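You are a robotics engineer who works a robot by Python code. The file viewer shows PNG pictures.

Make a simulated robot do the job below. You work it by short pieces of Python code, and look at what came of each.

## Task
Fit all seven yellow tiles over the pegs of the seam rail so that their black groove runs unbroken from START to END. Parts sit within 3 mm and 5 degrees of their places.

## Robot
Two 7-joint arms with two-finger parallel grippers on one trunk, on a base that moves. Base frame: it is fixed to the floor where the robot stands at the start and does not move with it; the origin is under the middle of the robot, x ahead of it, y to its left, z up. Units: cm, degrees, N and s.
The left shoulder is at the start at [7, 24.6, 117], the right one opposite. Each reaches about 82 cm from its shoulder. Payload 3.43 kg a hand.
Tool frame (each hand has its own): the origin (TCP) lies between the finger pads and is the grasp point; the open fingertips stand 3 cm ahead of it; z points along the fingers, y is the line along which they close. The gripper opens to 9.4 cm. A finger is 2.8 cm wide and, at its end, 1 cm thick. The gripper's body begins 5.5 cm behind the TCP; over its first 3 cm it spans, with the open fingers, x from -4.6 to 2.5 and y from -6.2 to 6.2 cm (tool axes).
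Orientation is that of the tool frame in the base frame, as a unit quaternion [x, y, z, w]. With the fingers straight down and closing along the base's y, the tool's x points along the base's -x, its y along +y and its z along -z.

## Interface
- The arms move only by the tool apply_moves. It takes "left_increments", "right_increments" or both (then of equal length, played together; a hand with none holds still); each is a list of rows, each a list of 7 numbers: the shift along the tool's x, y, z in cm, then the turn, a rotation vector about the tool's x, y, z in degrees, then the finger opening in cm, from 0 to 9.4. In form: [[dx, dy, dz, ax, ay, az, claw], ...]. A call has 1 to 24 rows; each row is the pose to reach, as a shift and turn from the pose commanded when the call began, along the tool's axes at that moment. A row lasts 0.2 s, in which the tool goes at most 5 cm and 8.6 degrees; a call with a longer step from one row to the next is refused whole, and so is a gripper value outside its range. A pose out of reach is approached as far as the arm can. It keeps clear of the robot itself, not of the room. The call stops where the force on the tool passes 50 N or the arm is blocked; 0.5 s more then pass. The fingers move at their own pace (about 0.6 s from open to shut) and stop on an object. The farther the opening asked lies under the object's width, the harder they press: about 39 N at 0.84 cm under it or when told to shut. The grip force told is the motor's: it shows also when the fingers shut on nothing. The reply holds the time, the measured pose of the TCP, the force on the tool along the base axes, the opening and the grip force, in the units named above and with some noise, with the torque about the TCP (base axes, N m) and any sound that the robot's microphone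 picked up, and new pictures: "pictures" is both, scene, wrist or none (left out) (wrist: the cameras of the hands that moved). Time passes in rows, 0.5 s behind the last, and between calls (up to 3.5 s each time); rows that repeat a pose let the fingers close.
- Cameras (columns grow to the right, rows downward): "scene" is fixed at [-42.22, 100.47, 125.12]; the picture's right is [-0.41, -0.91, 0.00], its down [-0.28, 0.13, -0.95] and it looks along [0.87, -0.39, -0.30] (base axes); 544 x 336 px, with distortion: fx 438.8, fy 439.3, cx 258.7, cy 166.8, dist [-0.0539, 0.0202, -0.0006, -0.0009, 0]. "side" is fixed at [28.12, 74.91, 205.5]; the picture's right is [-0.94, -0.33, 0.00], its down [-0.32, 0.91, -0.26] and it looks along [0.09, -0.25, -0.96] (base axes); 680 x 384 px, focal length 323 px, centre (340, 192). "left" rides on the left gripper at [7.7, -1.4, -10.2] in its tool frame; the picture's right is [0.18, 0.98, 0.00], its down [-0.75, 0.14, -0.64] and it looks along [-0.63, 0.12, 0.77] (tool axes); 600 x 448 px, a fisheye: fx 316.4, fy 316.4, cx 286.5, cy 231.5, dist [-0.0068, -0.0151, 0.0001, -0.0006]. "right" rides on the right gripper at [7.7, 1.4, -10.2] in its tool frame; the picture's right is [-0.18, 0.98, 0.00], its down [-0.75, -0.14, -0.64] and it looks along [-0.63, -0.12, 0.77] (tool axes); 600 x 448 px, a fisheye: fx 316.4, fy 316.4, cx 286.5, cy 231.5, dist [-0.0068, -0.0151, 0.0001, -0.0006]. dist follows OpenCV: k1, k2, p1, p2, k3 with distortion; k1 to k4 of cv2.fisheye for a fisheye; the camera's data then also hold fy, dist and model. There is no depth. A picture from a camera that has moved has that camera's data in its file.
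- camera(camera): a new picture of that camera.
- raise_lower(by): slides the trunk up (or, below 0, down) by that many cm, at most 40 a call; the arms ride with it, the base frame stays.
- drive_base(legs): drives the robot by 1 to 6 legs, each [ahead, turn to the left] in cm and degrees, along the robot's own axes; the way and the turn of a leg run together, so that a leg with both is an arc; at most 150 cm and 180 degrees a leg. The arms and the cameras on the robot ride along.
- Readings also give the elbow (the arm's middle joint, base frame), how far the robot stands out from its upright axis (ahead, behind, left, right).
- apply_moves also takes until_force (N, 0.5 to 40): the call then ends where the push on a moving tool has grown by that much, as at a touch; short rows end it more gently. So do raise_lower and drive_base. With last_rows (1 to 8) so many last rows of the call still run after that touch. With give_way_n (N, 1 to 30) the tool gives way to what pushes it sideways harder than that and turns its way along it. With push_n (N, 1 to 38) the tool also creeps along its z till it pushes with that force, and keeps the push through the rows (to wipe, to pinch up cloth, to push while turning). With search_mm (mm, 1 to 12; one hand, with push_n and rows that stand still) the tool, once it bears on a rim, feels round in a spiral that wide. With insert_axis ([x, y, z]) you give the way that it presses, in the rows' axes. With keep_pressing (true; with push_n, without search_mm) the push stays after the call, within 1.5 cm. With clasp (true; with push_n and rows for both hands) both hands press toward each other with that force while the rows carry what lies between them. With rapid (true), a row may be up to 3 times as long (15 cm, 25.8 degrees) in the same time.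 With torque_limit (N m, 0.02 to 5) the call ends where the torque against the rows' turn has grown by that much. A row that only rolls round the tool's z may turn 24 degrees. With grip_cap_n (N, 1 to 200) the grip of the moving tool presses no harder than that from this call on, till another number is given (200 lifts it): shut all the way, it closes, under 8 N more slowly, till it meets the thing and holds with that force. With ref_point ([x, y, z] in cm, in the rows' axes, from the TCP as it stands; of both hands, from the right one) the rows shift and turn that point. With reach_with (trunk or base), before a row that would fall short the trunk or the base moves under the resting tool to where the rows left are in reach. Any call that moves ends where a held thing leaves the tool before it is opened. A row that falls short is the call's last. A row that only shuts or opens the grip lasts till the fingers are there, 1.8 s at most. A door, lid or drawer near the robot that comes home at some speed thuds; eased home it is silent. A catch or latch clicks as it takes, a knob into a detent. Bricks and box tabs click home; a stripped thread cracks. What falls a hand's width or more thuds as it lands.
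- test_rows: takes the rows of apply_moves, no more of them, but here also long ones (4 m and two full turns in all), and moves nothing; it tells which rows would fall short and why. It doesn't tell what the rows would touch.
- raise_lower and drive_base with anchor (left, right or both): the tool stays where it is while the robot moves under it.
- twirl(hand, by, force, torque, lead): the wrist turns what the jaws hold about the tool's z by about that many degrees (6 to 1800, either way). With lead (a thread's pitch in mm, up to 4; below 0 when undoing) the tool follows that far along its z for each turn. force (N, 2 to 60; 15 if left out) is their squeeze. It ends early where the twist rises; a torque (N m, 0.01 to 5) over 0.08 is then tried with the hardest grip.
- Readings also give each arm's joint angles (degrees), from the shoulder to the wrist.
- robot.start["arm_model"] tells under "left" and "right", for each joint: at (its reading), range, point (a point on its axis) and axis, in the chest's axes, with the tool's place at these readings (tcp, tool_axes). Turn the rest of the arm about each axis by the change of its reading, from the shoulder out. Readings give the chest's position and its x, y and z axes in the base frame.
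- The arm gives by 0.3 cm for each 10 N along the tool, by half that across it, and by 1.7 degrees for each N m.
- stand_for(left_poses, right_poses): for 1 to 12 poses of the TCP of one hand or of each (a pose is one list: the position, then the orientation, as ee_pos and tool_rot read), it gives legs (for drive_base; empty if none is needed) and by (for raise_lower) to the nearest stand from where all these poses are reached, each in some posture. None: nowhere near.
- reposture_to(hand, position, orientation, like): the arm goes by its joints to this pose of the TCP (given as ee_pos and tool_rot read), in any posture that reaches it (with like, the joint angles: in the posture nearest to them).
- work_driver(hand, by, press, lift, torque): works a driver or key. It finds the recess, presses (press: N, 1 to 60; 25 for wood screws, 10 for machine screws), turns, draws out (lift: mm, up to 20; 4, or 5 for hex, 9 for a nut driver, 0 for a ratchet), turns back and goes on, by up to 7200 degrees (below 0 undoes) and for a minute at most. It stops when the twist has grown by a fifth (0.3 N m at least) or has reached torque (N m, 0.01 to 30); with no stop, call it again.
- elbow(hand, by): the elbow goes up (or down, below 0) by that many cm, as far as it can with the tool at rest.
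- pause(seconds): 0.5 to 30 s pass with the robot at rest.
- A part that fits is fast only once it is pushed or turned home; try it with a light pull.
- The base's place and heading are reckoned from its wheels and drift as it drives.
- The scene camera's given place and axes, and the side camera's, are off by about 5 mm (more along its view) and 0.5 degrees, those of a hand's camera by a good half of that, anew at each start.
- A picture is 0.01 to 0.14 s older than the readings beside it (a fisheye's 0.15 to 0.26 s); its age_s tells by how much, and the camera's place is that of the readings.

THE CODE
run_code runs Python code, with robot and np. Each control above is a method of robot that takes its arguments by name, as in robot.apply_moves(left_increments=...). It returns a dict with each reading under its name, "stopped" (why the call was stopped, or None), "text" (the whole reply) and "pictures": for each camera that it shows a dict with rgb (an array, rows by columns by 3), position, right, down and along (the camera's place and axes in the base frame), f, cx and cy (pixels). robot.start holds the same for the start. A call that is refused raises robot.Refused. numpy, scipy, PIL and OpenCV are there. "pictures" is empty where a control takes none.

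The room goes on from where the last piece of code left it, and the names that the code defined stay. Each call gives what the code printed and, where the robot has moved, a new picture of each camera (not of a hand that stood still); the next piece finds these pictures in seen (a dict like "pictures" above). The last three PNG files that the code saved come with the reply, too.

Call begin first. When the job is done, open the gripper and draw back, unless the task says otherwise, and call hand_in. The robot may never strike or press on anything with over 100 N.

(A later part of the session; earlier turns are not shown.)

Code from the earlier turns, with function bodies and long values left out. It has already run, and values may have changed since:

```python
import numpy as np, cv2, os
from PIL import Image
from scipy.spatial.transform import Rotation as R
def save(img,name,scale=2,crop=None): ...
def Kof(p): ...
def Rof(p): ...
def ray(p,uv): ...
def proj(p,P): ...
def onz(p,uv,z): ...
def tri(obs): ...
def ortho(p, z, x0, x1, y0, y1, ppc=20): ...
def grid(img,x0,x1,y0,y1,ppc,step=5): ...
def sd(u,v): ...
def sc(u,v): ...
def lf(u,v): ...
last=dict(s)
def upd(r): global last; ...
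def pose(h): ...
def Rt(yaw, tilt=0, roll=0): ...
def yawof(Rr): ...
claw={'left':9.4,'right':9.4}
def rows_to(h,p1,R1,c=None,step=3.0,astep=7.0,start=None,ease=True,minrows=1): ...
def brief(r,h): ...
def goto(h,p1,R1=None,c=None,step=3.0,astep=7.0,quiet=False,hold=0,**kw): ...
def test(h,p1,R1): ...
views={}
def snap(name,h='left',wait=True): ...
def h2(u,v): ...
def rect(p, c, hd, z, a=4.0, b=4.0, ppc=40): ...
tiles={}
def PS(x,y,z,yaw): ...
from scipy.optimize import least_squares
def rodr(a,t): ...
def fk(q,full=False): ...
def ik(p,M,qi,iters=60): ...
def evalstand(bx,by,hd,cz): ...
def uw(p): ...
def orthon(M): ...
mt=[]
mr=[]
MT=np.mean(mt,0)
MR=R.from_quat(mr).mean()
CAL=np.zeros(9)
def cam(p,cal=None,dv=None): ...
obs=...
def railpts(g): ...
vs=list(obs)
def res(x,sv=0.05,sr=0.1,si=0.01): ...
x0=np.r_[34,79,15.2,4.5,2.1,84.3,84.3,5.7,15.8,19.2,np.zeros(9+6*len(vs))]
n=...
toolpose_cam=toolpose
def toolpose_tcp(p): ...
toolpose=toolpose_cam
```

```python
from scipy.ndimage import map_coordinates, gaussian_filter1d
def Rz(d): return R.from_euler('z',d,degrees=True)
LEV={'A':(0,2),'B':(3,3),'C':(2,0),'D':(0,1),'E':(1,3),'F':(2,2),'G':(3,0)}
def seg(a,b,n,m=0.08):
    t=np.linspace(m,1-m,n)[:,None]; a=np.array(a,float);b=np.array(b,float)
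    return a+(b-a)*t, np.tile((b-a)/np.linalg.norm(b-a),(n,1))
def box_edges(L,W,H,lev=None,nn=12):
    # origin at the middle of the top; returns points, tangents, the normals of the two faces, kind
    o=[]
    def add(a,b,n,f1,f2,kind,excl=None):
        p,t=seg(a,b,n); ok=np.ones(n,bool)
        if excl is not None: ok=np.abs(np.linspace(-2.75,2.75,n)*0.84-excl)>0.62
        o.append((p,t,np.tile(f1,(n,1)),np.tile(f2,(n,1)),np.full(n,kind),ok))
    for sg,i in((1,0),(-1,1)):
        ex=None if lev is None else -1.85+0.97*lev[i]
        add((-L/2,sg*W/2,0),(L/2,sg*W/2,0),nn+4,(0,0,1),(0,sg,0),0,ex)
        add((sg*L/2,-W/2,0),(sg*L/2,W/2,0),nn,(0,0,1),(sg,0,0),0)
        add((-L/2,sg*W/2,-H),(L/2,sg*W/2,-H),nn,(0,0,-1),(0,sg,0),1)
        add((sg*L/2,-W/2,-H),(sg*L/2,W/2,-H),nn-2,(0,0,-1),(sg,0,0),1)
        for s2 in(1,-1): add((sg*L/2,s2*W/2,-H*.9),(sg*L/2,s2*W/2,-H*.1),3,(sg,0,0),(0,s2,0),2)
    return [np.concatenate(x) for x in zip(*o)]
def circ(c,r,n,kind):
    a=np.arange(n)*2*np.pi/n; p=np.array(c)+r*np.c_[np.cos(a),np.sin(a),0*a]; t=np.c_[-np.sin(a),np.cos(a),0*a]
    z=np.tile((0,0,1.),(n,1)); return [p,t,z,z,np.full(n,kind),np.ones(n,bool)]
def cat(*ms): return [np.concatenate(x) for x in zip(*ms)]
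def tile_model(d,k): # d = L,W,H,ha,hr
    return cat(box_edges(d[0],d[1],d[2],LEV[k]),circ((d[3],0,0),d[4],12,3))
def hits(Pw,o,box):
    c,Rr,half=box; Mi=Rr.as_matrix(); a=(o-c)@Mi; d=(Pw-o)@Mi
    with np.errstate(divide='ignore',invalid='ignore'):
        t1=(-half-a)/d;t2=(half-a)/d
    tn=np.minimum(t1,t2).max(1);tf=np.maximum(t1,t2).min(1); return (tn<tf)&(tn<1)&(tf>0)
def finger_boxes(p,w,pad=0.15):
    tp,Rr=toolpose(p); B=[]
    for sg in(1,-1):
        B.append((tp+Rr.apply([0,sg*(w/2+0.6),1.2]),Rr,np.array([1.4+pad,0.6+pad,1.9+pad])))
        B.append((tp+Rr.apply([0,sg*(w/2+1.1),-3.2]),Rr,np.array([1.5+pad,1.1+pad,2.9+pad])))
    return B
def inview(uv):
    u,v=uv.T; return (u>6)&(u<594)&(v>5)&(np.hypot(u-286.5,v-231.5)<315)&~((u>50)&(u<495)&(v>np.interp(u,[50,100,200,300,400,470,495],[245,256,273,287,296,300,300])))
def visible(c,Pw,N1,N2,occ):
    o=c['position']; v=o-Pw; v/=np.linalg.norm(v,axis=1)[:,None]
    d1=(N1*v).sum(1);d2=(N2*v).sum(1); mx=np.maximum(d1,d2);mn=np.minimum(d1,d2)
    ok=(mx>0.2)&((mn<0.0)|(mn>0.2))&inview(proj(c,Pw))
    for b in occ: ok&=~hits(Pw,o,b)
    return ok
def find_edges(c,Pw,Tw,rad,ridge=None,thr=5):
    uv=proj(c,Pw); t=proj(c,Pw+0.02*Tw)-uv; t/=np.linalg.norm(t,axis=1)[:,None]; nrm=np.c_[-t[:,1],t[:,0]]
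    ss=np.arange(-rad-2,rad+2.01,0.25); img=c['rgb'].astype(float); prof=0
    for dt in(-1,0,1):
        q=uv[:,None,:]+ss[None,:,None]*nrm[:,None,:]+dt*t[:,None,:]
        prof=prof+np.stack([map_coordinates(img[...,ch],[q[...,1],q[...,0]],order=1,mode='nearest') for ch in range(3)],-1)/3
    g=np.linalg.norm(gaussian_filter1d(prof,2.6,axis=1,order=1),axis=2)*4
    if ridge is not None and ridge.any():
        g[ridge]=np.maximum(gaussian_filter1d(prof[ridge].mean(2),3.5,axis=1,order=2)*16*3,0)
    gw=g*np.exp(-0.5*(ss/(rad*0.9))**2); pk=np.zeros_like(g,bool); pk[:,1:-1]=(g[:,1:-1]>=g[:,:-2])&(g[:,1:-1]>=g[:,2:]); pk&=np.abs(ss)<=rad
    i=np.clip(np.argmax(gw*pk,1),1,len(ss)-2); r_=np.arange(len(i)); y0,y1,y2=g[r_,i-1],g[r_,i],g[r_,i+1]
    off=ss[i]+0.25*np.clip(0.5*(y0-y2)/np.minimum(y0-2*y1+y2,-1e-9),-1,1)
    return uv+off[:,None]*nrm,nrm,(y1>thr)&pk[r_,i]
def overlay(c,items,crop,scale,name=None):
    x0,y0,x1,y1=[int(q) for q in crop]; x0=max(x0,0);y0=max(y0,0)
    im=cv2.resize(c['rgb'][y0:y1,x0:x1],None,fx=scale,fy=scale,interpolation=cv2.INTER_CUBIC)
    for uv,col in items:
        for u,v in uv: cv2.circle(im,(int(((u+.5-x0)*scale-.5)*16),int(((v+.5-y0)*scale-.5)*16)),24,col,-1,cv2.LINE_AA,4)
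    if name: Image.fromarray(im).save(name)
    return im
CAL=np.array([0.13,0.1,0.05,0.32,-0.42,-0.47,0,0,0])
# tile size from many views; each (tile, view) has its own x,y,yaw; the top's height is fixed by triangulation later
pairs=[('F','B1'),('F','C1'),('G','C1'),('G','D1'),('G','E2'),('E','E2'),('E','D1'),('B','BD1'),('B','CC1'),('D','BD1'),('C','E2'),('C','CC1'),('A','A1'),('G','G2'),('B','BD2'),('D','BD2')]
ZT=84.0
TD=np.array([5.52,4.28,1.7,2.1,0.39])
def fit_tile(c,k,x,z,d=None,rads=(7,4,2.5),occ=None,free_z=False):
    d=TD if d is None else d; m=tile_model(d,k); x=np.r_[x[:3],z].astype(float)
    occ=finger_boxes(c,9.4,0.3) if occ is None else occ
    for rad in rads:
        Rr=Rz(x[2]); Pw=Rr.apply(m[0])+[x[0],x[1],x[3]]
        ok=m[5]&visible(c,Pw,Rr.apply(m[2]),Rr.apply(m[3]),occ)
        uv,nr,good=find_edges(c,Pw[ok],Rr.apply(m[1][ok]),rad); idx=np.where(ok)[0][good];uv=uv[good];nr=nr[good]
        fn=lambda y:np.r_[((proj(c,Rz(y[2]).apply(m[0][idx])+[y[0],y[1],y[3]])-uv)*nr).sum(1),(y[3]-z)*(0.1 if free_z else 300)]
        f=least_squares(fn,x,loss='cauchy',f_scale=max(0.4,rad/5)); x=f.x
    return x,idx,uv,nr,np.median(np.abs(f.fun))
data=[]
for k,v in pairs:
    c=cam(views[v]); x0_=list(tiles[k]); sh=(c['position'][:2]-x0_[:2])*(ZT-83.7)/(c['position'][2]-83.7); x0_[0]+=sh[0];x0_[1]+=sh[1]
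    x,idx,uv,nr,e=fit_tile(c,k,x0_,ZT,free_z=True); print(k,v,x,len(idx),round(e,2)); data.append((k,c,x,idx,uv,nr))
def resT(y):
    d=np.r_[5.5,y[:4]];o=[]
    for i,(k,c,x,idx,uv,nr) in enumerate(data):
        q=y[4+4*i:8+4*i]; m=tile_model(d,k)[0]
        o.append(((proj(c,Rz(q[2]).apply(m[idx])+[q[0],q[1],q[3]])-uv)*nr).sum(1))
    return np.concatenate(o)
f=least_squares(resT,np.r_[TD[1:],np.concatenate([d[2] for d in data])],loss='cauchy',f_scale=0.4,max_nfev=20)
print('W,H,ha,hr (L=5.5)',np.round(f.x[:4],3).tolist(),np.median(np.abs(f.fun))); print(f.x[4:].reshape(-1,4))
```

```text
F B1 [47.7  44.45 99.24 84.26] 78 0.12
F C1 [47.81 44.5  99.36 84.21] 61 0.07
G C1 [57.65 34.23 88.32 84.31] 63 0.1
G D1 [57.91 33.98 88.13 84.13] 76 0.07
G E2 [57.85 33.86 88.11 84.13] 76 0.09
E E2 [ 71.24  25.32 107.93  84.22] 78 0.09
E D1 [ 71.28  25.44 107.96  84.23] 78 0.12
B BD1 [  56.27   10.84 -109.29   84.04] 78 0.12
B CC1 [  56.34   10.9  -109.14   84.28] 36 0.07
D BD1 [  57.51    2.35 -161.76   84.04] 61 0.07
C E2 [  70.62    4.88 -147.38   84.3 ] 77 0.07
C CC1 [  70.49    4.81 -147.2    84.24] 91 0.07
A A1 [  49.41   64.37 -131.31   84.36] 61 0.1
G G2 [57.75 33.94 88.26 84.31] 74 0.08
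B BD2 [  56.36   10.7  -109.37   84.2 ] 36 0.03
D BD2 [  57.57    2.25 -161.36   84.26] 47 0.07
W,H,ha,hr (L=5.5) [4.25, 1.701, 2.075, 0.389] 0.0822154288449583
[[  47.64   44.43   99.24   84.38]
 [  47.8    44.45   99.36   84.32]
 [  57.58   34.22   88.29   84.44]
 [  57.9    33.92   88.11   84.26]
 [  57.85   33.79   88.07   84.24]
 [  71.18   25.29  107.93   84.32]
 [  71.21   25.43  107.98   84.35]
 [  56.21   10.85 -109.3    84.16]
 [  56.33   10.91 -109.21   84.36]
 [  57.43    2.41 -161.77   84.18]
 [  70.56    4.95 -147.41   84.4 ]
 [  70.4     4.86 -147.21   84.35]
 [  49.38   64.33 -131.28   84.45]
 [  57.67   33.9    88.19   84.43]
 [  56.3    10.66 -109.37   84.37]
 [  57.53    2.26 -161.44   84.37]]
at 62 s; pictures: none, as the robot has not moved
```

```python
TD=np.array([5.5,4.25,1.70,2.075,0.39])
# rail frame: origin at the middle, at the height of the block tops; x toward the pegs, y toward START
RN=['pitch','pa','zp','rt','Lb','bi','bo','H','ap','zl','ai','be','rp']
RD=np.array([4.4,2.1,0.25,0.2,5.5,15.4,18.85,1.7,3.45,-1.5,2.87,20.6,0.31])
def rail_model(d):
    pitch,pa,zp,rt,Lb,bi,bo,H,ap,zl,ai,be,rp=d; ms=[];own=[]
    for j,sg in enumerate((1,-1)):
        m=box_edges(Lb,bo-bi,H,(1,1)); m[0]=m[0]+[0,sg*(bi+bo)/2,0]; m[5]=m[5]&~((m[4]==1)&(np.abs(m[1][:,1])>.5)); ms.append(m);own.append(np.full(len(m[0]),j))
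    def add(p,t,f1,f2,kind,o=-1):
        n=len(p); ms.append([p,t,np.tile(np.array(f1,float),(n,1)),np.tile(np.array(f2,float),(n,1)),np.full(n,kind),np.ones(n,bool)]);own.append(np.full(n,o))
    for sg in(1,-1):
        p,t=seg((sg*ap,-bi,zl),(sg*ap,bi,zl),70,0.01); add(p,t,(0,0,1),(sg,0,0),4)
        p,t=seg((sg*ai,-bi,(zl-H)/2),(sg*ai,bi,(zl-H)/2),70,0.01); add(p,t,(0,0,1),(0,0,1),5)
        p,t=seg((-ap,sg*be,-H),(ap,sg*be,-H),12); add(p,t,(0,0,1),(0,sg,0),6)
    for i in range(1,8):
        m=circ((pa,(4-i)*pitch,zp),rt,10,7); ms.append(m);own.append(np.full(10,10+i))
    return cat(*ms)+[np.concatenate(own)]
def rail_boxes(d,T,pad=0.12):
    pitch,pa,zp,rt,Lb,bi,bo,H,ap,zl,ai,be,rp=d; t,Rr=T; B={}
    for j,sg in enumerate((1,-1)): B[j]=(t+Rr.apply([0,sg*(bi+bo)/2,-H/2]),Rr,np.array([Lb/2,(bo-bi)/2,H/2])+pad)
    for i in range(1,8): B[10+i]=(t+Rr.apply([pa,(4-i)*pitch,(zp-H)/2]),Rr,np.array([rp,rp,(H+zp)/2])+pad)
    return B
def rail_meas(c,d,T,rad,occ):
    m=rail_model(d); t,Rr=T; Pw=Rr.apply(m[0])+t
    ok=m[5]&visible(c,Pw,Rr.apply(m[2]),Rr.apply(m[3]),occ)&(np.linalg.norm(Pw-c['position'],axis=1)<30)
    for j,b in rail_boxes(d,T).items(): ok&=~(hits(Pw,c['position'],b)&(m[6]!=j)&~((m[4]==5)&(j<2)&False))
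    idx=np.where(ok)[0]; uv=np.zeros((len(idx),2));nr=uv.copy();good=np.zeros(len(idx),bool)
    for sel,rr,thr in((m[4][idx]==7,min(rad,2),14),(m[4][idx]!=7,rad,4)):
        if sel.any(): uv[sel],nr[sel],good[sel]=find_edges(c,Pw[idx[sel]],Rr.apply(m[1][idx[sel]]),rr,ridge=m[4][idx[sel]]==5,thr=thr)
    return idx[good],uv[good],nr[good]
RT=np.array([33.92,78.33,15.2,84.7])
def TT(x): return np.array([x[0],x[1],x[3]]),Rz(x[2])
vs2=['r0','r1','r2','r3','r4','r5','r6','r7','r8']
dv=np.zeros((len(vs2),6)); xA=np.array([49.4,64.4,-131.3,84.2])
c=cam(views['r1']); xA,_,_,_,e=fit_tile(c,'A',xA,84.2,rads=(14,8,4,2.5)); print(xA,e)
sc_=1.0
for rad in (5,3.5,2.5,2):
    D=[]
    for i,v in enumerate(vs2):
        c=cam(views[v],CAL,dv[i]); occ=finger_boxes(views[v],9.4,0.3)
        idx,uv,nr=rail_meas(c,RD,TT(RT),rad,occ)
        m=tile_model(TD*sc_,'A'); t,Rr=TT(xA); Pw=Rr.apply(m[0])+t; ok=m[5]&visible(c,Pw,Rr.apply(m[2]),Rr.apply(m[3]),occ)
        if ok.any():
            u2,n2,g2=find_edges(c,Pw[ok],Rr.apply(m[1][ok]),rad); D.append((idx,uv,nr,np.where(ok)[0][g2],u2[g2],n2[g2]))
        else: D.append((idx,uv,nr,np.zeros(0,int),np.zeros((0,2)),np.zeros((0,2))))
    RD0=RD.copy()
    def resR(y):
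        d=y[:13];rt_=y[13:17];xa=y[17:21];s_=y[21];cal=y[22:31];dv_=y[31:].reshape(-1,6)
        t,Rr=TT(rt_);Pw=Rr.apply(rail_model(d)[0])+t; t,Rr=TT(xa);PA=Rr.apply(tile_model(TD*s_,'A')[0])+t;o=[]
        for i,v in enumerate(vs2):
            c=cam(views[v],cal,dv_[i]); idx,uv,nr,i2,u2,n2=D[i]
            e=np.r_[((proj(c,Pw[idx])-uv)*nr).sum(1),((proj(c,PA[i2])-u2)*n2).sum(1)]
            fs=max(0.3,rad/6); o.append(np.sign(e)*np.sqrt(np.log1p((e/fs)**2)))
        return np.r_[np.concatenate(o),(d-RD0)/0.2,cal[:3]/0.3,cal[3:6]/0.4,cal[6:]/0.01,(dv_[:,:3]/0.08).ravel(),(dv_[:,3:]/0.12).ravel()]
    f=least_squares(resR,np.r_[RD,RT,xA,sc_,CAL,dv.ravel()],max_nfev=12,x_scale='jac'); y=f.x
    RD=y[:13];RT=y[13:17];xA=y[17:21];sc_=y[21];CAL=y[22:31];dv=y[31:].reshape(-1,6)
    print(rad,dict(zip(RN,np.round(RD,3).tolist())),RT,xA,round(sc_,4),CAL,np.median(np.abs(f.fun)))
print(dv)
ims=[]
for v in('r1','r6','r7'):
    i=vs2.index(v);c=cam(views[v],CAL,dv[i]);t,Rr=TT(RT);Pw=Rr.apply(rail_model(RD)[0])+t
    ims.append(overlay(c,[(D[i][1],(0,255,0)),(proj(c,Pw[D[i][0]]),(0,0,255))],(200,0,400,300),3))
save(np.hstack(ims),'a.png',1)
```

```text
[  49.57   64.72 -131.32   84.2 ] 0.26149322316029855
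5 {'pitch': 4.409, 'pa': 2.124, 'zp': 0.285, 'rt': 0.21, 'Lb': 5.606, 'bi': 15.488, 'bo': 18.85, 'H': 1.767, 'ap': 3.577, 'zl': -1.643, 'ai': 2.932, 'be': 20.469, 'rp': 0.31} [33.91 78.31 14.95 84.67] [  49.67   64.73 -131.66   83.89] 1.0243 [ 0.11 -0.   -0.01  0.04 -0.24 -0.39 -0.   -0.    0.  ] 0.2560662362091052
3.5 {'pitch': 4.405, 'pa': 2.117, 'zp': 0.288, 'rt': 0.212, 'Lb': 5.6, 'bi': 15.473, 'bo': 18.868, 'H': 1.729, 'ap': 3.621, 'zl': -1.744, 'ai': 2.936, 'be': 20.432, 'rp': 0.31} [33.91 78.31 14.96 84.69] [  49.67   64.74 -131.69   83.93] 1.024 [ 0.11  0.01 -0.01  0.05 -0.26 -0.38 -0.   -0.    0.  ] 0.30753672501784435
2.5 {'pitch': 4.404, 'pa': 2.113, 'zp': 0.279, 'rt': 0.212, 'Lb': 5.593, 'bi': 15.46, 'bo': 18.871, 'H': 1.711, 'ap': 3.63, 'zl': -1.779, 'ai': 2.935, 'be': 20.406, 'rp': 0.31} [33.91 78.31 14.98 84.71] [  49.67   64.75 -131.64   83.93] 1.0246 [ 0.12  0.02 -0.01  0.06 -0.29 -0.39 -0.   -0.    0.  ] 0.3748955906343284
2 {'pitch': 4.404, 'pa': 2.113, 'zp': 0.281, 'rt': 0.213, 'Lb': 5.593, 'bi': 15.457, 'bo': 18.878, 'H': 1.704, 'ap': 3.632, 'zl': -1.788, 'ai': 2.936, 'be': 20.393, 'rp': 0.31} [33.91 78.31 14.98 84.7 ] [  49.67   64.75 -131.6    83.92] 1.0248 [ 0.11  0.02 -0.01  0.06 -0.28 -0.4  -0.   -0.    0.  ] 0.43853061367977575
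[[-0.01  0.03  0.03  0.05 -0.    0.  ]
 [-0.09 -0.03  0.06  0.1  -0.06  0.05]
 [-0.06  0.03 -0.03  0.01 -0.01  0.06]
 [ 0.13 -0.06  0.06 -0.01 -0.07  0.06]
 [ 0.05  0.03  0.07  0.06 -0.01 -0.01]
 [-0.11  0.02 -0.13  0.11  0.23 -0.12]
 [-0.01 -0.    0.01  0.01  0.06 -0.01]
 [ 0.02 -0.    0.03 -0.09  0.02  0.04]
 [ 0.08 -0.02 -0.1   0.17 -0.04 -0.05]]
at 62 s; pictures: a.png
```

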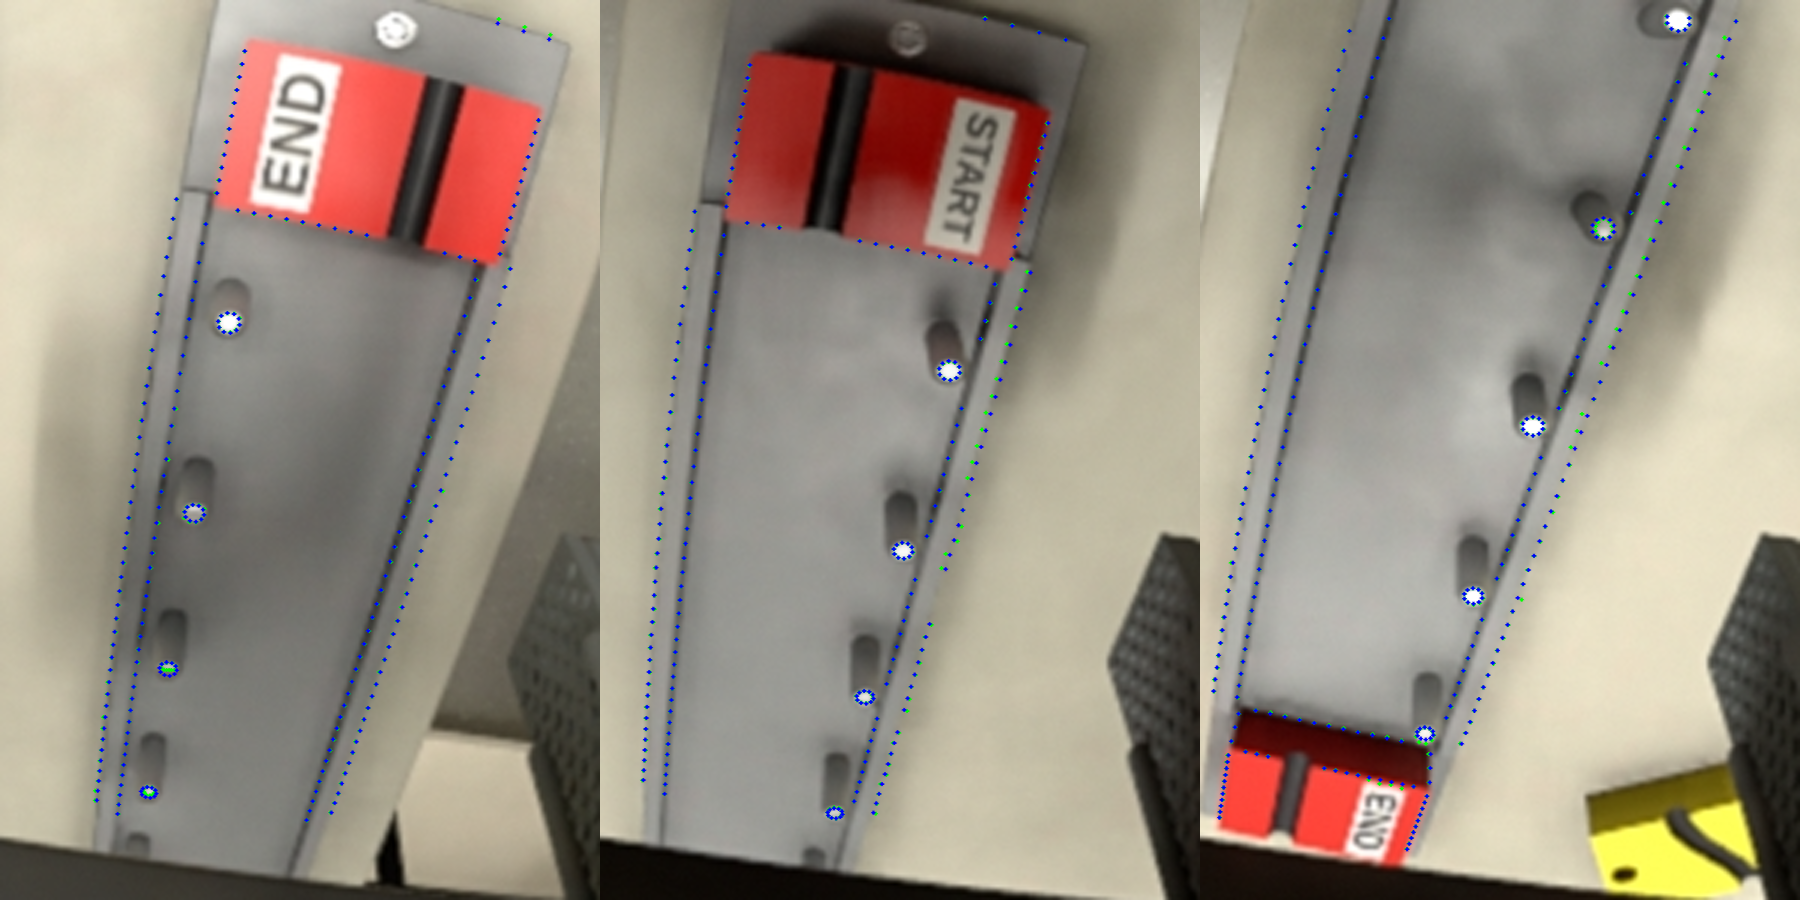

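```python
TD=np.array([5.6,4.33,1.72,2.11,0.397]); ZT=83.95
def show_tile(c,k,T,idx,uv,name,scale=5):
    t,Rr=T; pm=proj(c,Rr.apply(tile_model(TD,k)[0])+t); lo=pm.min(0)-30;hi=pm.max(0)+30
    return overlay(c,[(uv,(0,255,0)),(pm[idx],(255,0,0))],(lo[0],lo[1],hi[0],hi[1]),scale,name)
def look_tile(k,name,rads=(14,8,4,2.5,2),show='a.png'):
    p=snap(name); c=cam(p); x0_=list(tiles[k][:3]); z=tiles[k][3] if len(tiles[k])>3 else ZT
    occ=finger_boxes(p,last['left_width'],0.3)
    x,idx,uv,nr,e=fit_tile(c,k,x0_,z,rads=rads,occ=occ)
    x,idx,uv,nr,e=fit_tile(c,k,x,z,rads=(3,2,2),occ=occ,free_z=True)
    print('tile',k,x,len(idx),round(e,2)); show_tile(c,k,TT(x),idx,uv,show); tiles[k]=list(x); return x
for k in tiles: tiles[k]=[tiles[k][0]+0.1,tiles[k][1]+0.2,tiles[k][2]]
goto('left',[56,48,98],Rt(15,0),c=8.2,quiet=True)
goto('left',[70.5,25.2,93],Rt(17.9,0))
x=look_tile('E','E3')
```

```text
t=67.4 left pos [70.37 25.04 92.82] yaw 17.5 z-ax [0.004, 0.003, -1.0] F [-0.7, -0.2, 0.1] T [0.02, -0.01, 0.0] w 8.21 g 0.1 J [137.3, -13.8, 13.5, 95.7, 12.8, -46.4, 43.2] stop None
   | left joints allow a turn about the tool's z of: [270.0, -20.0]
tile E [ 71.47  25.5  107.91  83.97] 77 0.09
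at 68 s; pictures: scene, left, side, a.png
```

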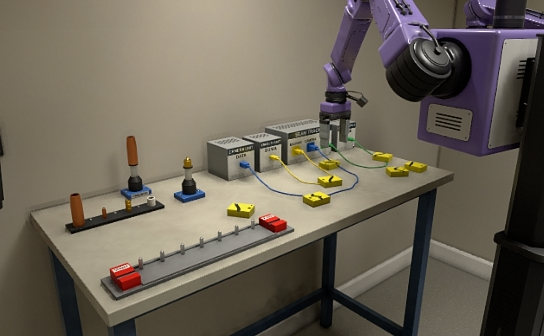

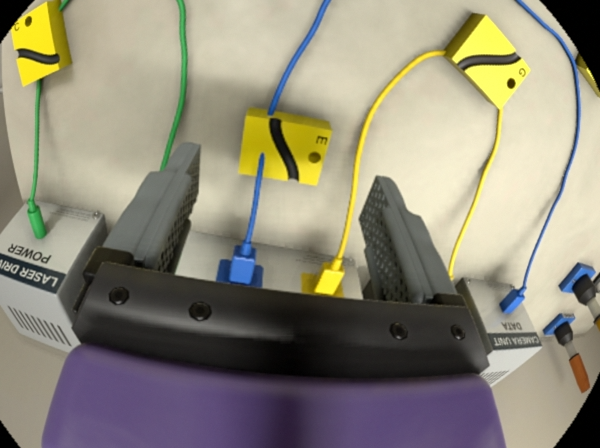

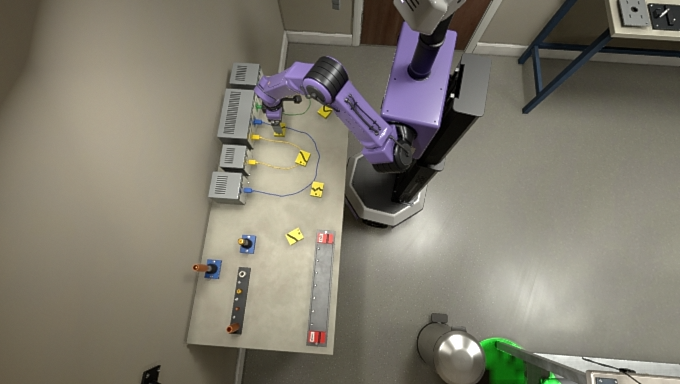

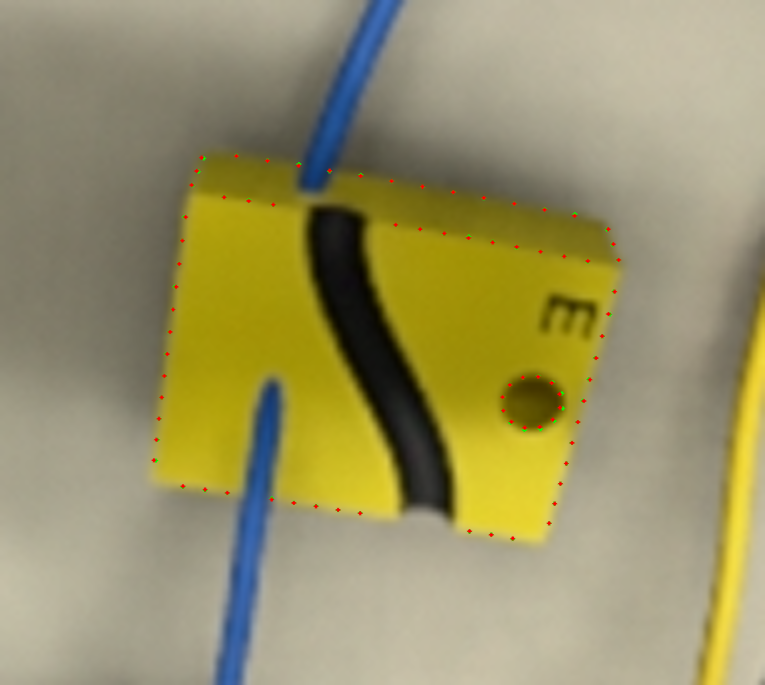

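```python
def rel(h,d_base,rv_base=(0,0,0),n=1,c=None,hold=0,quiet=False,**kw):
    # a step from the commanded pose, given in base axes
    _,Ra=pose(h); c=claw[h] if c is None else c; claw[h]=c
    d=Ra.inv().apply(np.array(d_base,float)); rv=Ra.inv().apply(np.array(rv_base,float))
    rows=[[float(q) for q in list(d*i/n)+list(rv*i/n)+[c]] for i in range(1,n+1)]; rows+=[rows[-1]]*hold
    r=upd(robot.apply_moves(**{h+'_increments':rows},**kw))
    if not quiet or r['stopped']: brief(r,h)
    return r
goto('left',[x[0],x[1],88],Rt(x[2]-90),step=1.5,until_force=8)
x=look_tile('E','E4')
goto('left',[x[0],x[1],86.1],Rt(x[2]-90),step=0.5,until_force=5)
r=rel('left',[0,0,-1.6],n=20,until_force=3)
r=upd(robot.pause(seconds=0.5)); brief(r,'left')
```

```text
t=70.4 left pos [71.44 25.52 87.88] yaw 17.9 z-ax [-0.004, -0.003, -1.0] F [-0.9, 0.3, -0.6] T [0.03, 0.0, -0.03] w 8.21 g 0.0 J [128.2, -12.4, 12.9, 90.9, 6.9, -42.3, 44.7] stop None
   | left joints allow a turn about the tool's z of: [270.0, -40.0]
tile E [ 71.59  25.38 107.73  83.77] 78 0.13
t=72.2 left pos [71.36 25.25 86.23] yaw 17.8 z-ax [-0.004, -0.001, -1.0] F [-0.4, -0.2, 0.2] T [0.0, 0.01, 0.02] w 8.21 g 0.1 J [125.5, -13.2, 12.3, 89.7, 6.4, -40.6, 44.3] stop None
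   | left joints allow a turn about the tool's z of: [270.0, -40.0]
t=76.7 left pos [71.62 25.3  84.95] yaw 17.9 z-ax [-0.004, -0.001, -1.0] F [0.0, 1.1, 0.8] T [0.01, -0.02, 0.01] w 8.21 g 0.2 J [123.4, -13.6, 11.7, 88.4, 6.1, -39.7, 44.1] stop stopped in row 20 (left hand): the force on the tool changed by as much as was asked; the commanded pose now lies on the row's line, as far along as the tool got
   | left joints allow a turn about the tool's z of: [270.0, -30.0]
   | stopped in row 20 (left hand): the force on the tool changed by as much as was asked; the commanded pose now lies on the row's line, as far along as the tool got
t=77.2 left pos [71.62 25.3  84.95] yaw 17.9 z-ax [-0.004, -0.001, -1.0] F [0.4, 0.1, 1.1] T [0.07, 0.02, 0.0] w 8.21 g 0.1 J [123.3, -13.6, 11.7, 88.3, 6.1, -39.7, 44.1] stop None
at 77 s; pictures: scene, left, side, a.png
```

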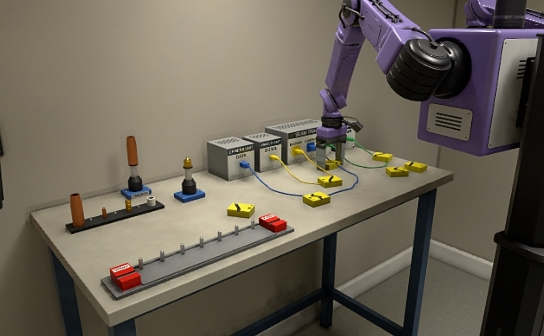

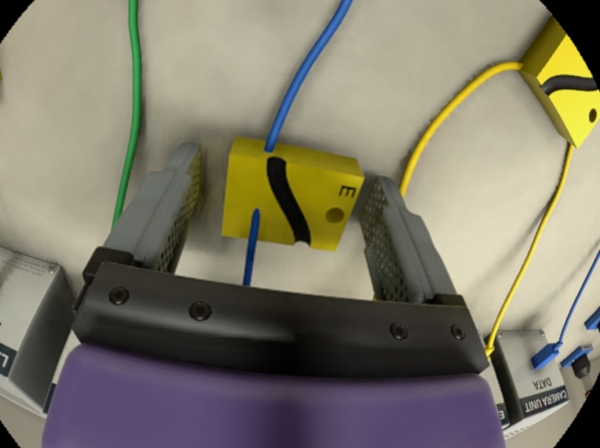

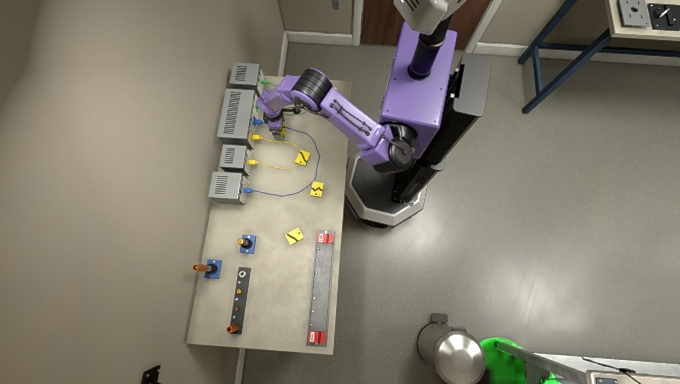

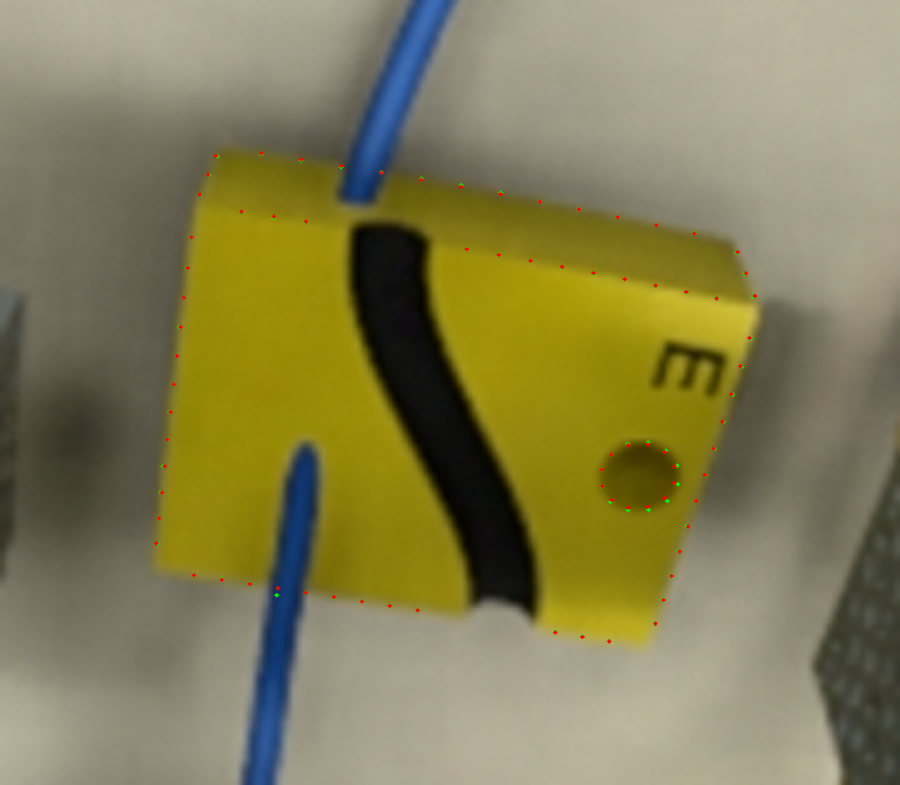

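```python
def in_tool(p,x):
    tp,Rr=toolpose(p); t,Rw=TT(x); return Rr.inv().apply(t-tp), (x[2]-yawof(Rr)+180)%360-180
x=look_tile('E','E5',rads=(8,4,2.5,2)); print('in tool',in_tool(views['E5'],x))
rel('left',[0,0,0.55],n=3)
x=look_tile('E','E6',rads=(8,4,2.5,2)); print('in tool',in_tool(views['E6'],x))
```

```text
tile E [ 71.61  25.49 107.66  83.93] 77 0.19
in tool (array([-0.06,  0.12,  1.08]), np.float64(89.77992806700217))
t=78.7 left pos [71.65 25.33 85.56] yaw 17.8 z-ax [-0.004, -0.003, -1.0] F [-0.6, -0.4, -0.5] T [-0.01, -0.02, -0.03] w 8.21 g 0.1 J [124.3, -13.3, 11.9, 89.0, 6.3, -40.0, 44.1] stop None
   | left joints allow a turn about the tool's z of: [270.0, -30.0]
tile E [ 71.63  25.38 107.56  83.97] 77 0.15
in tool (array([-0.08,  0.04,  1.63]), np.float64(89.7587256997997))
at 79 s; pictures: scene, left, side, a.png
```

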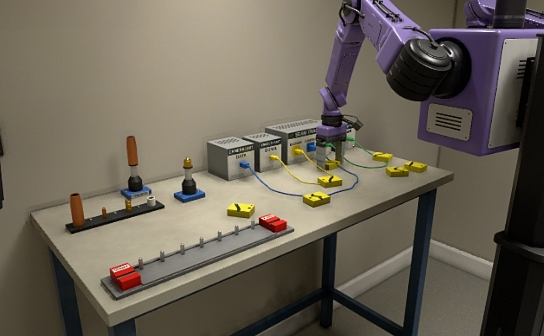

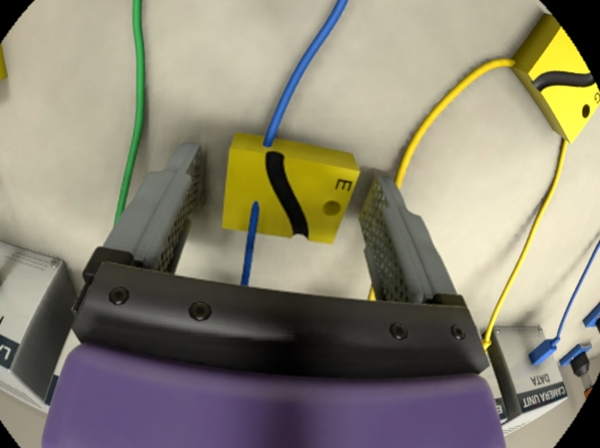

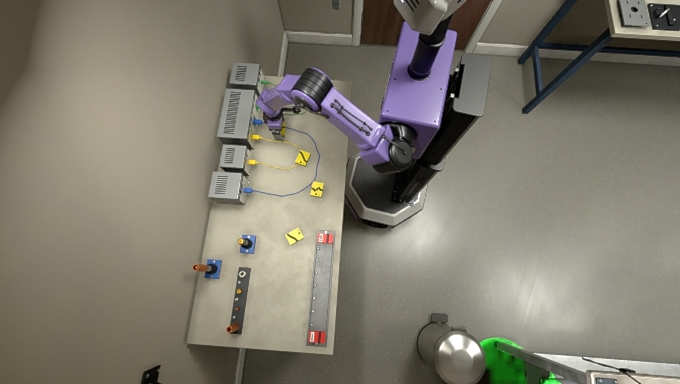

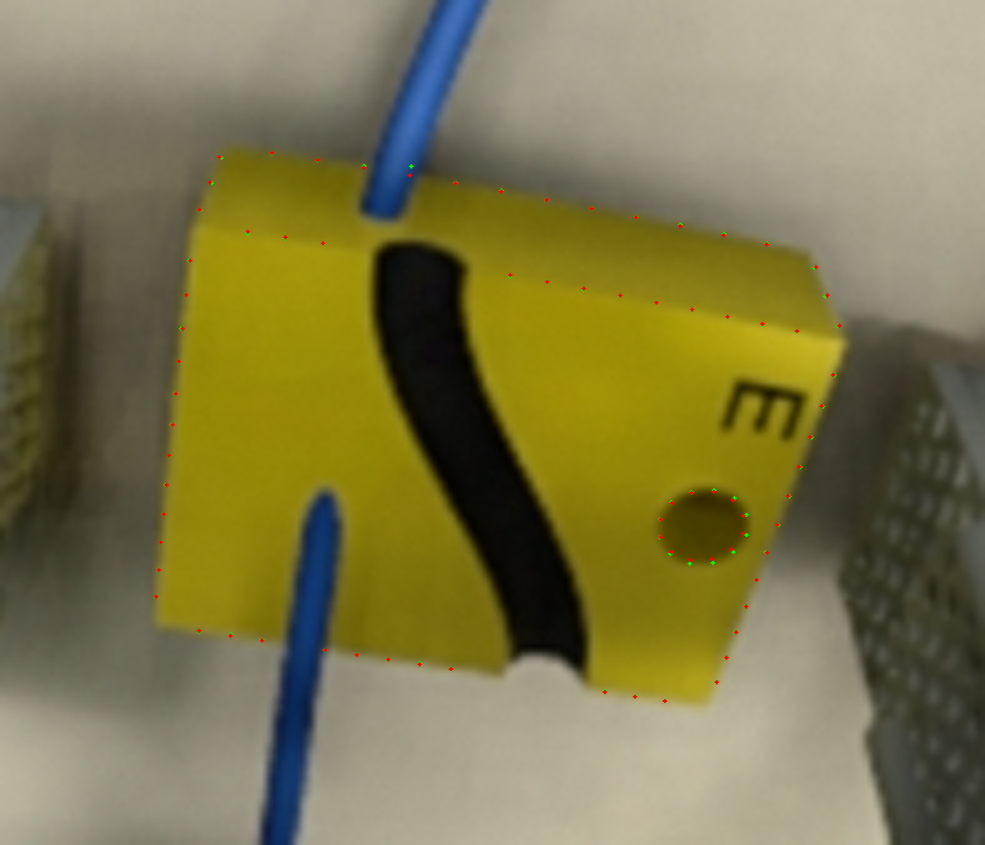

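```python
rel('left',[0,0,0],c=6.2,n=1,quiet=True)
rel('left',[0,0,0],c=4.6,n=4,grip_cap_n=30)
rel('left',[0,0,1.5],n=8,until_force=4)
p=snap('E7'); save(p['rgb'],'a.png',2)
```

```text
t=81.0 left pos [71.52 25.47 85.52] yaw 17.8 z-ax [-0.004, -0.001, -1.0] F [-0.7, 0.3, -0.4] T [0.0, 0.02, 0.02] w 5.55 g 27.9 J [124.2, -13.3, 11.8, 88.8, 6.3, -40.2, 44.0] stop None
   | left joints allow a turn about the tool's z of: [270.0, -30.0]
t=83.0 left pos [71.51 25.32 87.08] yaw 17.8 z-ax [-0.004, -0.001, -1.0] F [0.4, 0.1, -0.1] T [0.0, -0.02, -0.01] w 5.55 g 27.8 J [126.5, -13.0, 12.4, 89.9, 6.8, -41.5, 44.5] stop None
   | left joints allow a turn about the tool's z of: [270.0, -30.0]
at 84 s; pictures: scene, left, side, a.png
```

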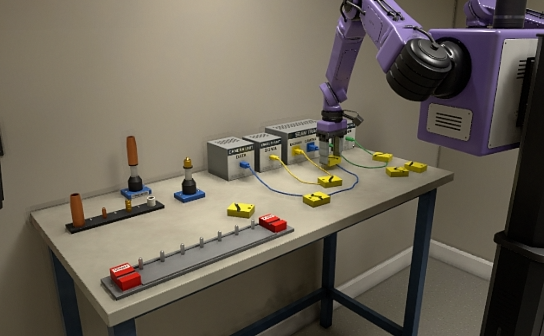

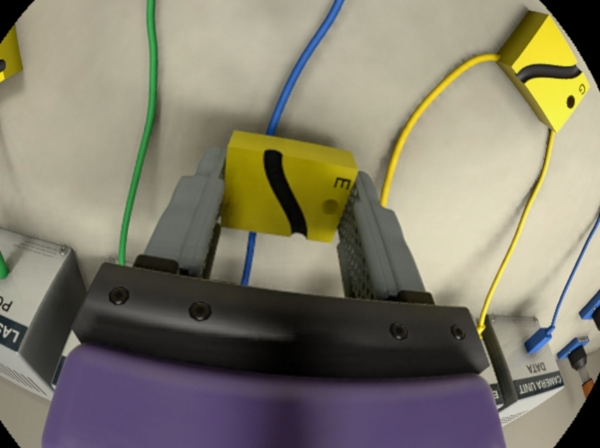

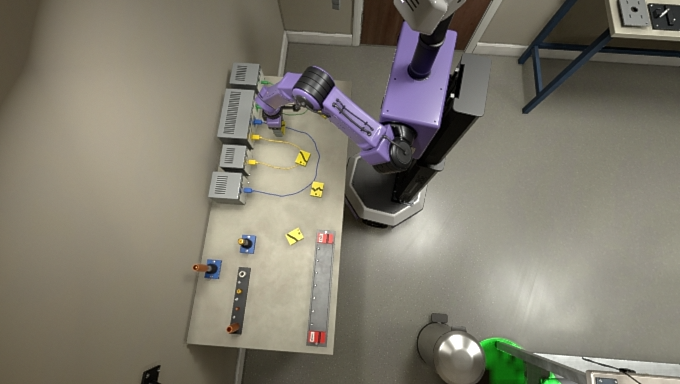

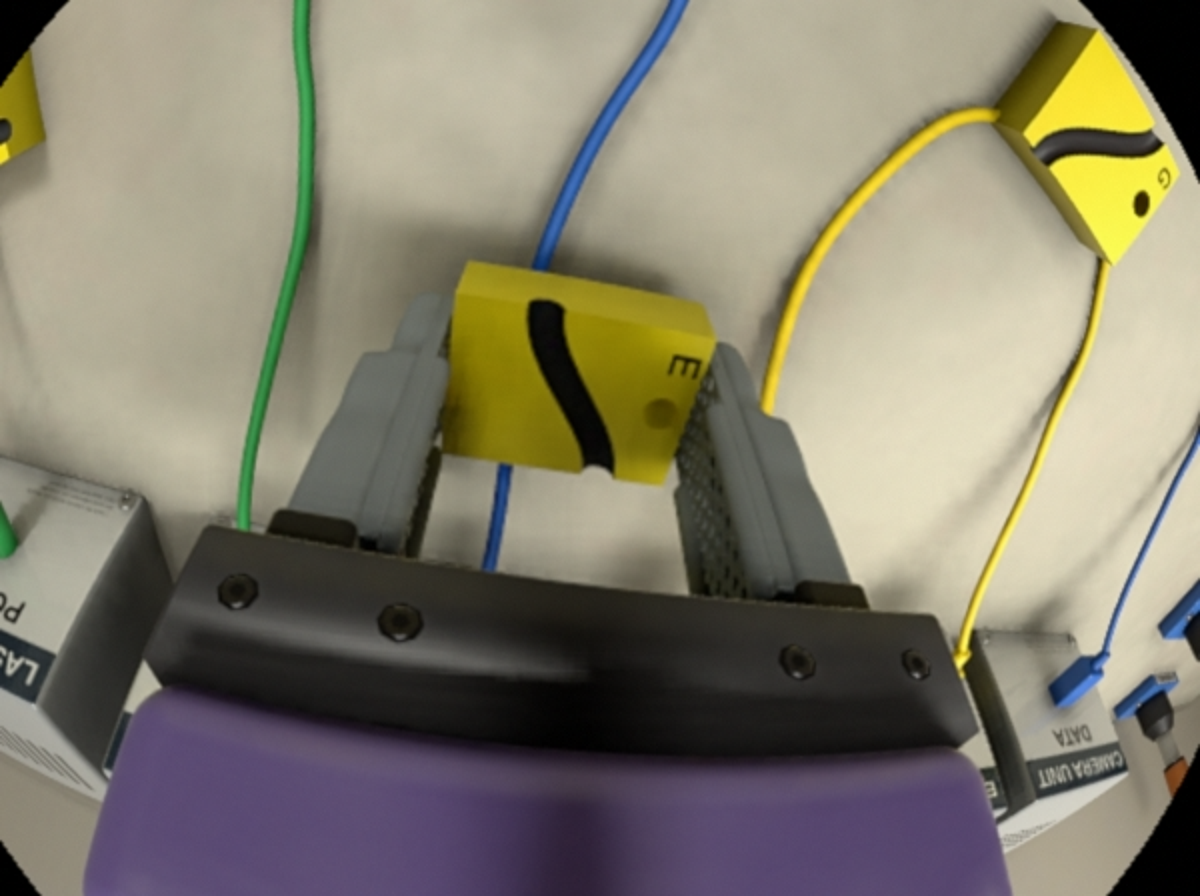

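```python
placed={}   # slot -> (letter, [a,b,yaw] in the rail frame)
def slot(i): t,Rr=TT(RT); return t+Rr.apply([0,(4-i)*RD[0],0])
def tile_box(T,pad=0.12): t,Rr=T; return (t+Rr.apply([0,0,-TD[2]/2]),Rr,TD[:3]/2+pad)
def placed_T(i):
    k,(a,b,yw)=placed[i]; t,Rr=TT(RT); return t+Rr.apply([a,b,0]),Rr*Rz(yw)
def held_T(p,hx,sg):
    # hx: x,y,z of the top's middle in the tool frame, and small turns about the tool's axes; sg=+1: hole toward tool +y
    tp,Rr=toolpose(p); B=R.from_matrix(np.array([[0,sg,0],[sg,0,0],[0,0,-1.]]).T)
    return tp+Rr.apply(hx[:3]),Rr*R.from_rotvec(hx[3:6],degrees=True)*B
def fit_held(p,k,sg,hx0=None,rads=(6,3.5,2,2),show=None):
    c=cam(p); hx=np.array([0,0,1.63,0,0,0.]) if hx0 is None else np.array(hx0,float); m=tile_model(TD,k)
    for rad in rads:
        t,Rr=held_T(p,hx,sg); Pw=Rr.apply(m[0])+t
        ok=m[5]&visible(c,Pw,Rr.apply(m[2]),Rr.apply(m[3]),[])&~((m[4]==1)&(np.abs(m[1][:,1])>.5))
        uv,nr,g=find_edges(c,Pw[ok],Rr.apply(m[1][ok]),rad,thr=2.5); idx=np.where(ok)[0][g];uv=uv[g];nr=nr[g]
        def fn(y):
            t,Rr=held_T(p,y,sg); e=((proj(c,Rr.apply(m[0][idx])+t)-uv)*nr).sum(1); fs=max(0.35,rad/6)
            return np.r_[np.sign(e)*np.sqrt(np.log1p((e/fs)**2)),(y[3]-0)/0.3,(y[4]-0)/0.6]
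        f=least_squares(fn,hx); hx=f.x
    if show: show_tile(c,k,held_T(p,hx,sg),idx,uv,show,4)
    return hx,len(idx),np.median(np.abs(f.fun))*0.35
def fit_view(p,occ,dv0=None,rads=(6,4,2.5,2),use_placed=()):
    dv=np.zeros(6) if dv0 is None else dv0.copy(); m=rail_model(RD); t,Rr=TT(RT); Pw=Rr.apply(m[0])+t
    pb={i:tile_box(placed_T(i)) for i in placed}
    for rad in rads:
        c=cam(p,CAL,dv); idx,uv,nr=rail_meas(c,RD,TT(RT),rad,occ+list(pb.values())); PP=Pw[idx]
        for i in use_placed:
            mt_=tile_model(TD,placed[i][0]); tt,Rq=placed_T(i); Q=Rq.apply(mt_[0])+tt
            ok=mt_[5]&visible(c,Q,Rq.apply(mt_[2]),Rq.apply(mt_[3]),occ+[b for j,b in pb.items() if j!=i]+[rail_boxes(RD,TT(RT))[j] for j in(0,1)])&(mt_[4]!=3)&(mt_[4]!=1)
            if ok.any():
                u2,n2,g=find_edges(c,Q[ok],Rq.apply(mt_[1][ok]),rad); PP=np.r_[PP,Q[ok][g]];uv=np.r_[uv,u2[g]];nr=np.r_[nr,n2[g]]
        def fn(y):
            e=((proj(cam(p,CAL,y),PP)-uv)*nr).sum(1); fs=max(0.35,rad/6)
            return np.r_[np.sign(e)*np.sqrt(np.log1p((e/fs)**2)),y[:3]/0.12,y[3:]/0.12]
        f=least_squares(fn,dv); dv=f.x
    cov=np.linalg.inv(f.jac.T@f.jac)
    return dv,PP,uv,np.median(np.abs(f.fun))*0.35,np.sqrt(np.diag(cov))
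def measure(k,sg,i,name='m',show='a.png',use_placed=(),hx_fix=None):
    global HX
    p=snap(name); hx,nh,eh=fit_held(p,k,sg,HX,rads=(5,3,2,2))
    HX=hx
    if hx_fix is not None: hx=hx_fix
    occ0=finger_boxes(p,last['left_width'],0.25)+[tile_box(held_T(p,hx,sg),0.2)]
    dv,PP,uv,e,sd=fit_view(p,occ0,use_placed=use_placed)
    tp,Rr=toolpose(p); t,Rq=held_T(p,hx,sg); Rd=R.from_rotvec(dv[3:],degrees=True); t=tp+dv[:3]+Rd.apply(t-tp); Rq=Rd*Rq
    t0,R0_=TT(RT); loc=R0_.inv().apply(t-slot(i)); rv=(R0_.inv()*Rq).as_rotvec(degrees=True)
    bot=R0_.inv().apply(t+Rq.apply([0,0,-TD[2]])-slot(i))
    print(f'held {np.round(hx,2)} n{nh} e{eh:.2f} | view dv {np.round(dv,2)} n{len(PP)} e{e:.2f} sd {np.round(sd[:3],3).tolist()}\n   -> slot {i}: a {bot[0]:.3f} b {bot[1]:.3f} up {loc[2]:.3f} rot {np.round(rv,2)}')
    if show:
        c=cam(p,CAL,dv); mm=tile_model(TD,k); Q=Rq.apply(mm[0])+t; ok=visible(c,Q,Rq.apply(mm[2]),Rq.apply(mm[3]),[])
        overlay(c,[(uv,(0,255,0)),(proj(c,PP),(0,0,255)),(proj(c,Q[ok]),(255,0,0))],(160,0,440,305),3.5,show)
    return np.r_[bot[:2],loc[2]],rv
goto('left',[71,26,96],step=2.5,quiet=True)
goto('left',[52,55,97],Rt(0),quiet=True)
goto('left',[38,80,96],Rt(-45),quiet=True)
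S=slot(1); print(S)
goto('left',[S[0],S[1],93],Rt(RT[2]-90))
HX=None
e,rv=measure('E',1,1)
```

```text
[30.49 91.08 84.7 ]
t=92.2 left pos [30.3  91.36 92.84] yaw -74.9 z-ax [0.001, -0.006, -1.0] F [-1.0, 0.7, -0.1] T [0.01, -0.01, -0.01] w 5.55 g 27.4 J [155.8, 57.4, -70.2, 65.1, 26.4, -64.8, -146.9] stop None
   | left joints allow a turn about the tool's z of: [30.0, -330.0]
held [-0.03 -0.04  1.64  0.23 -0.15  0.25] n77 e0.15 | view dv [ 0.08 -0.24  0.05  0.09  0.08 -0.01] n96 e0.12 sd [0.017, 0.014, 0.02]
   -> slot 1: a -0.083 b 0.296 up 6.398 rot [-0.17  0.52 -0.25]
at 93 s; pictures: scene, left, side, a.png
```

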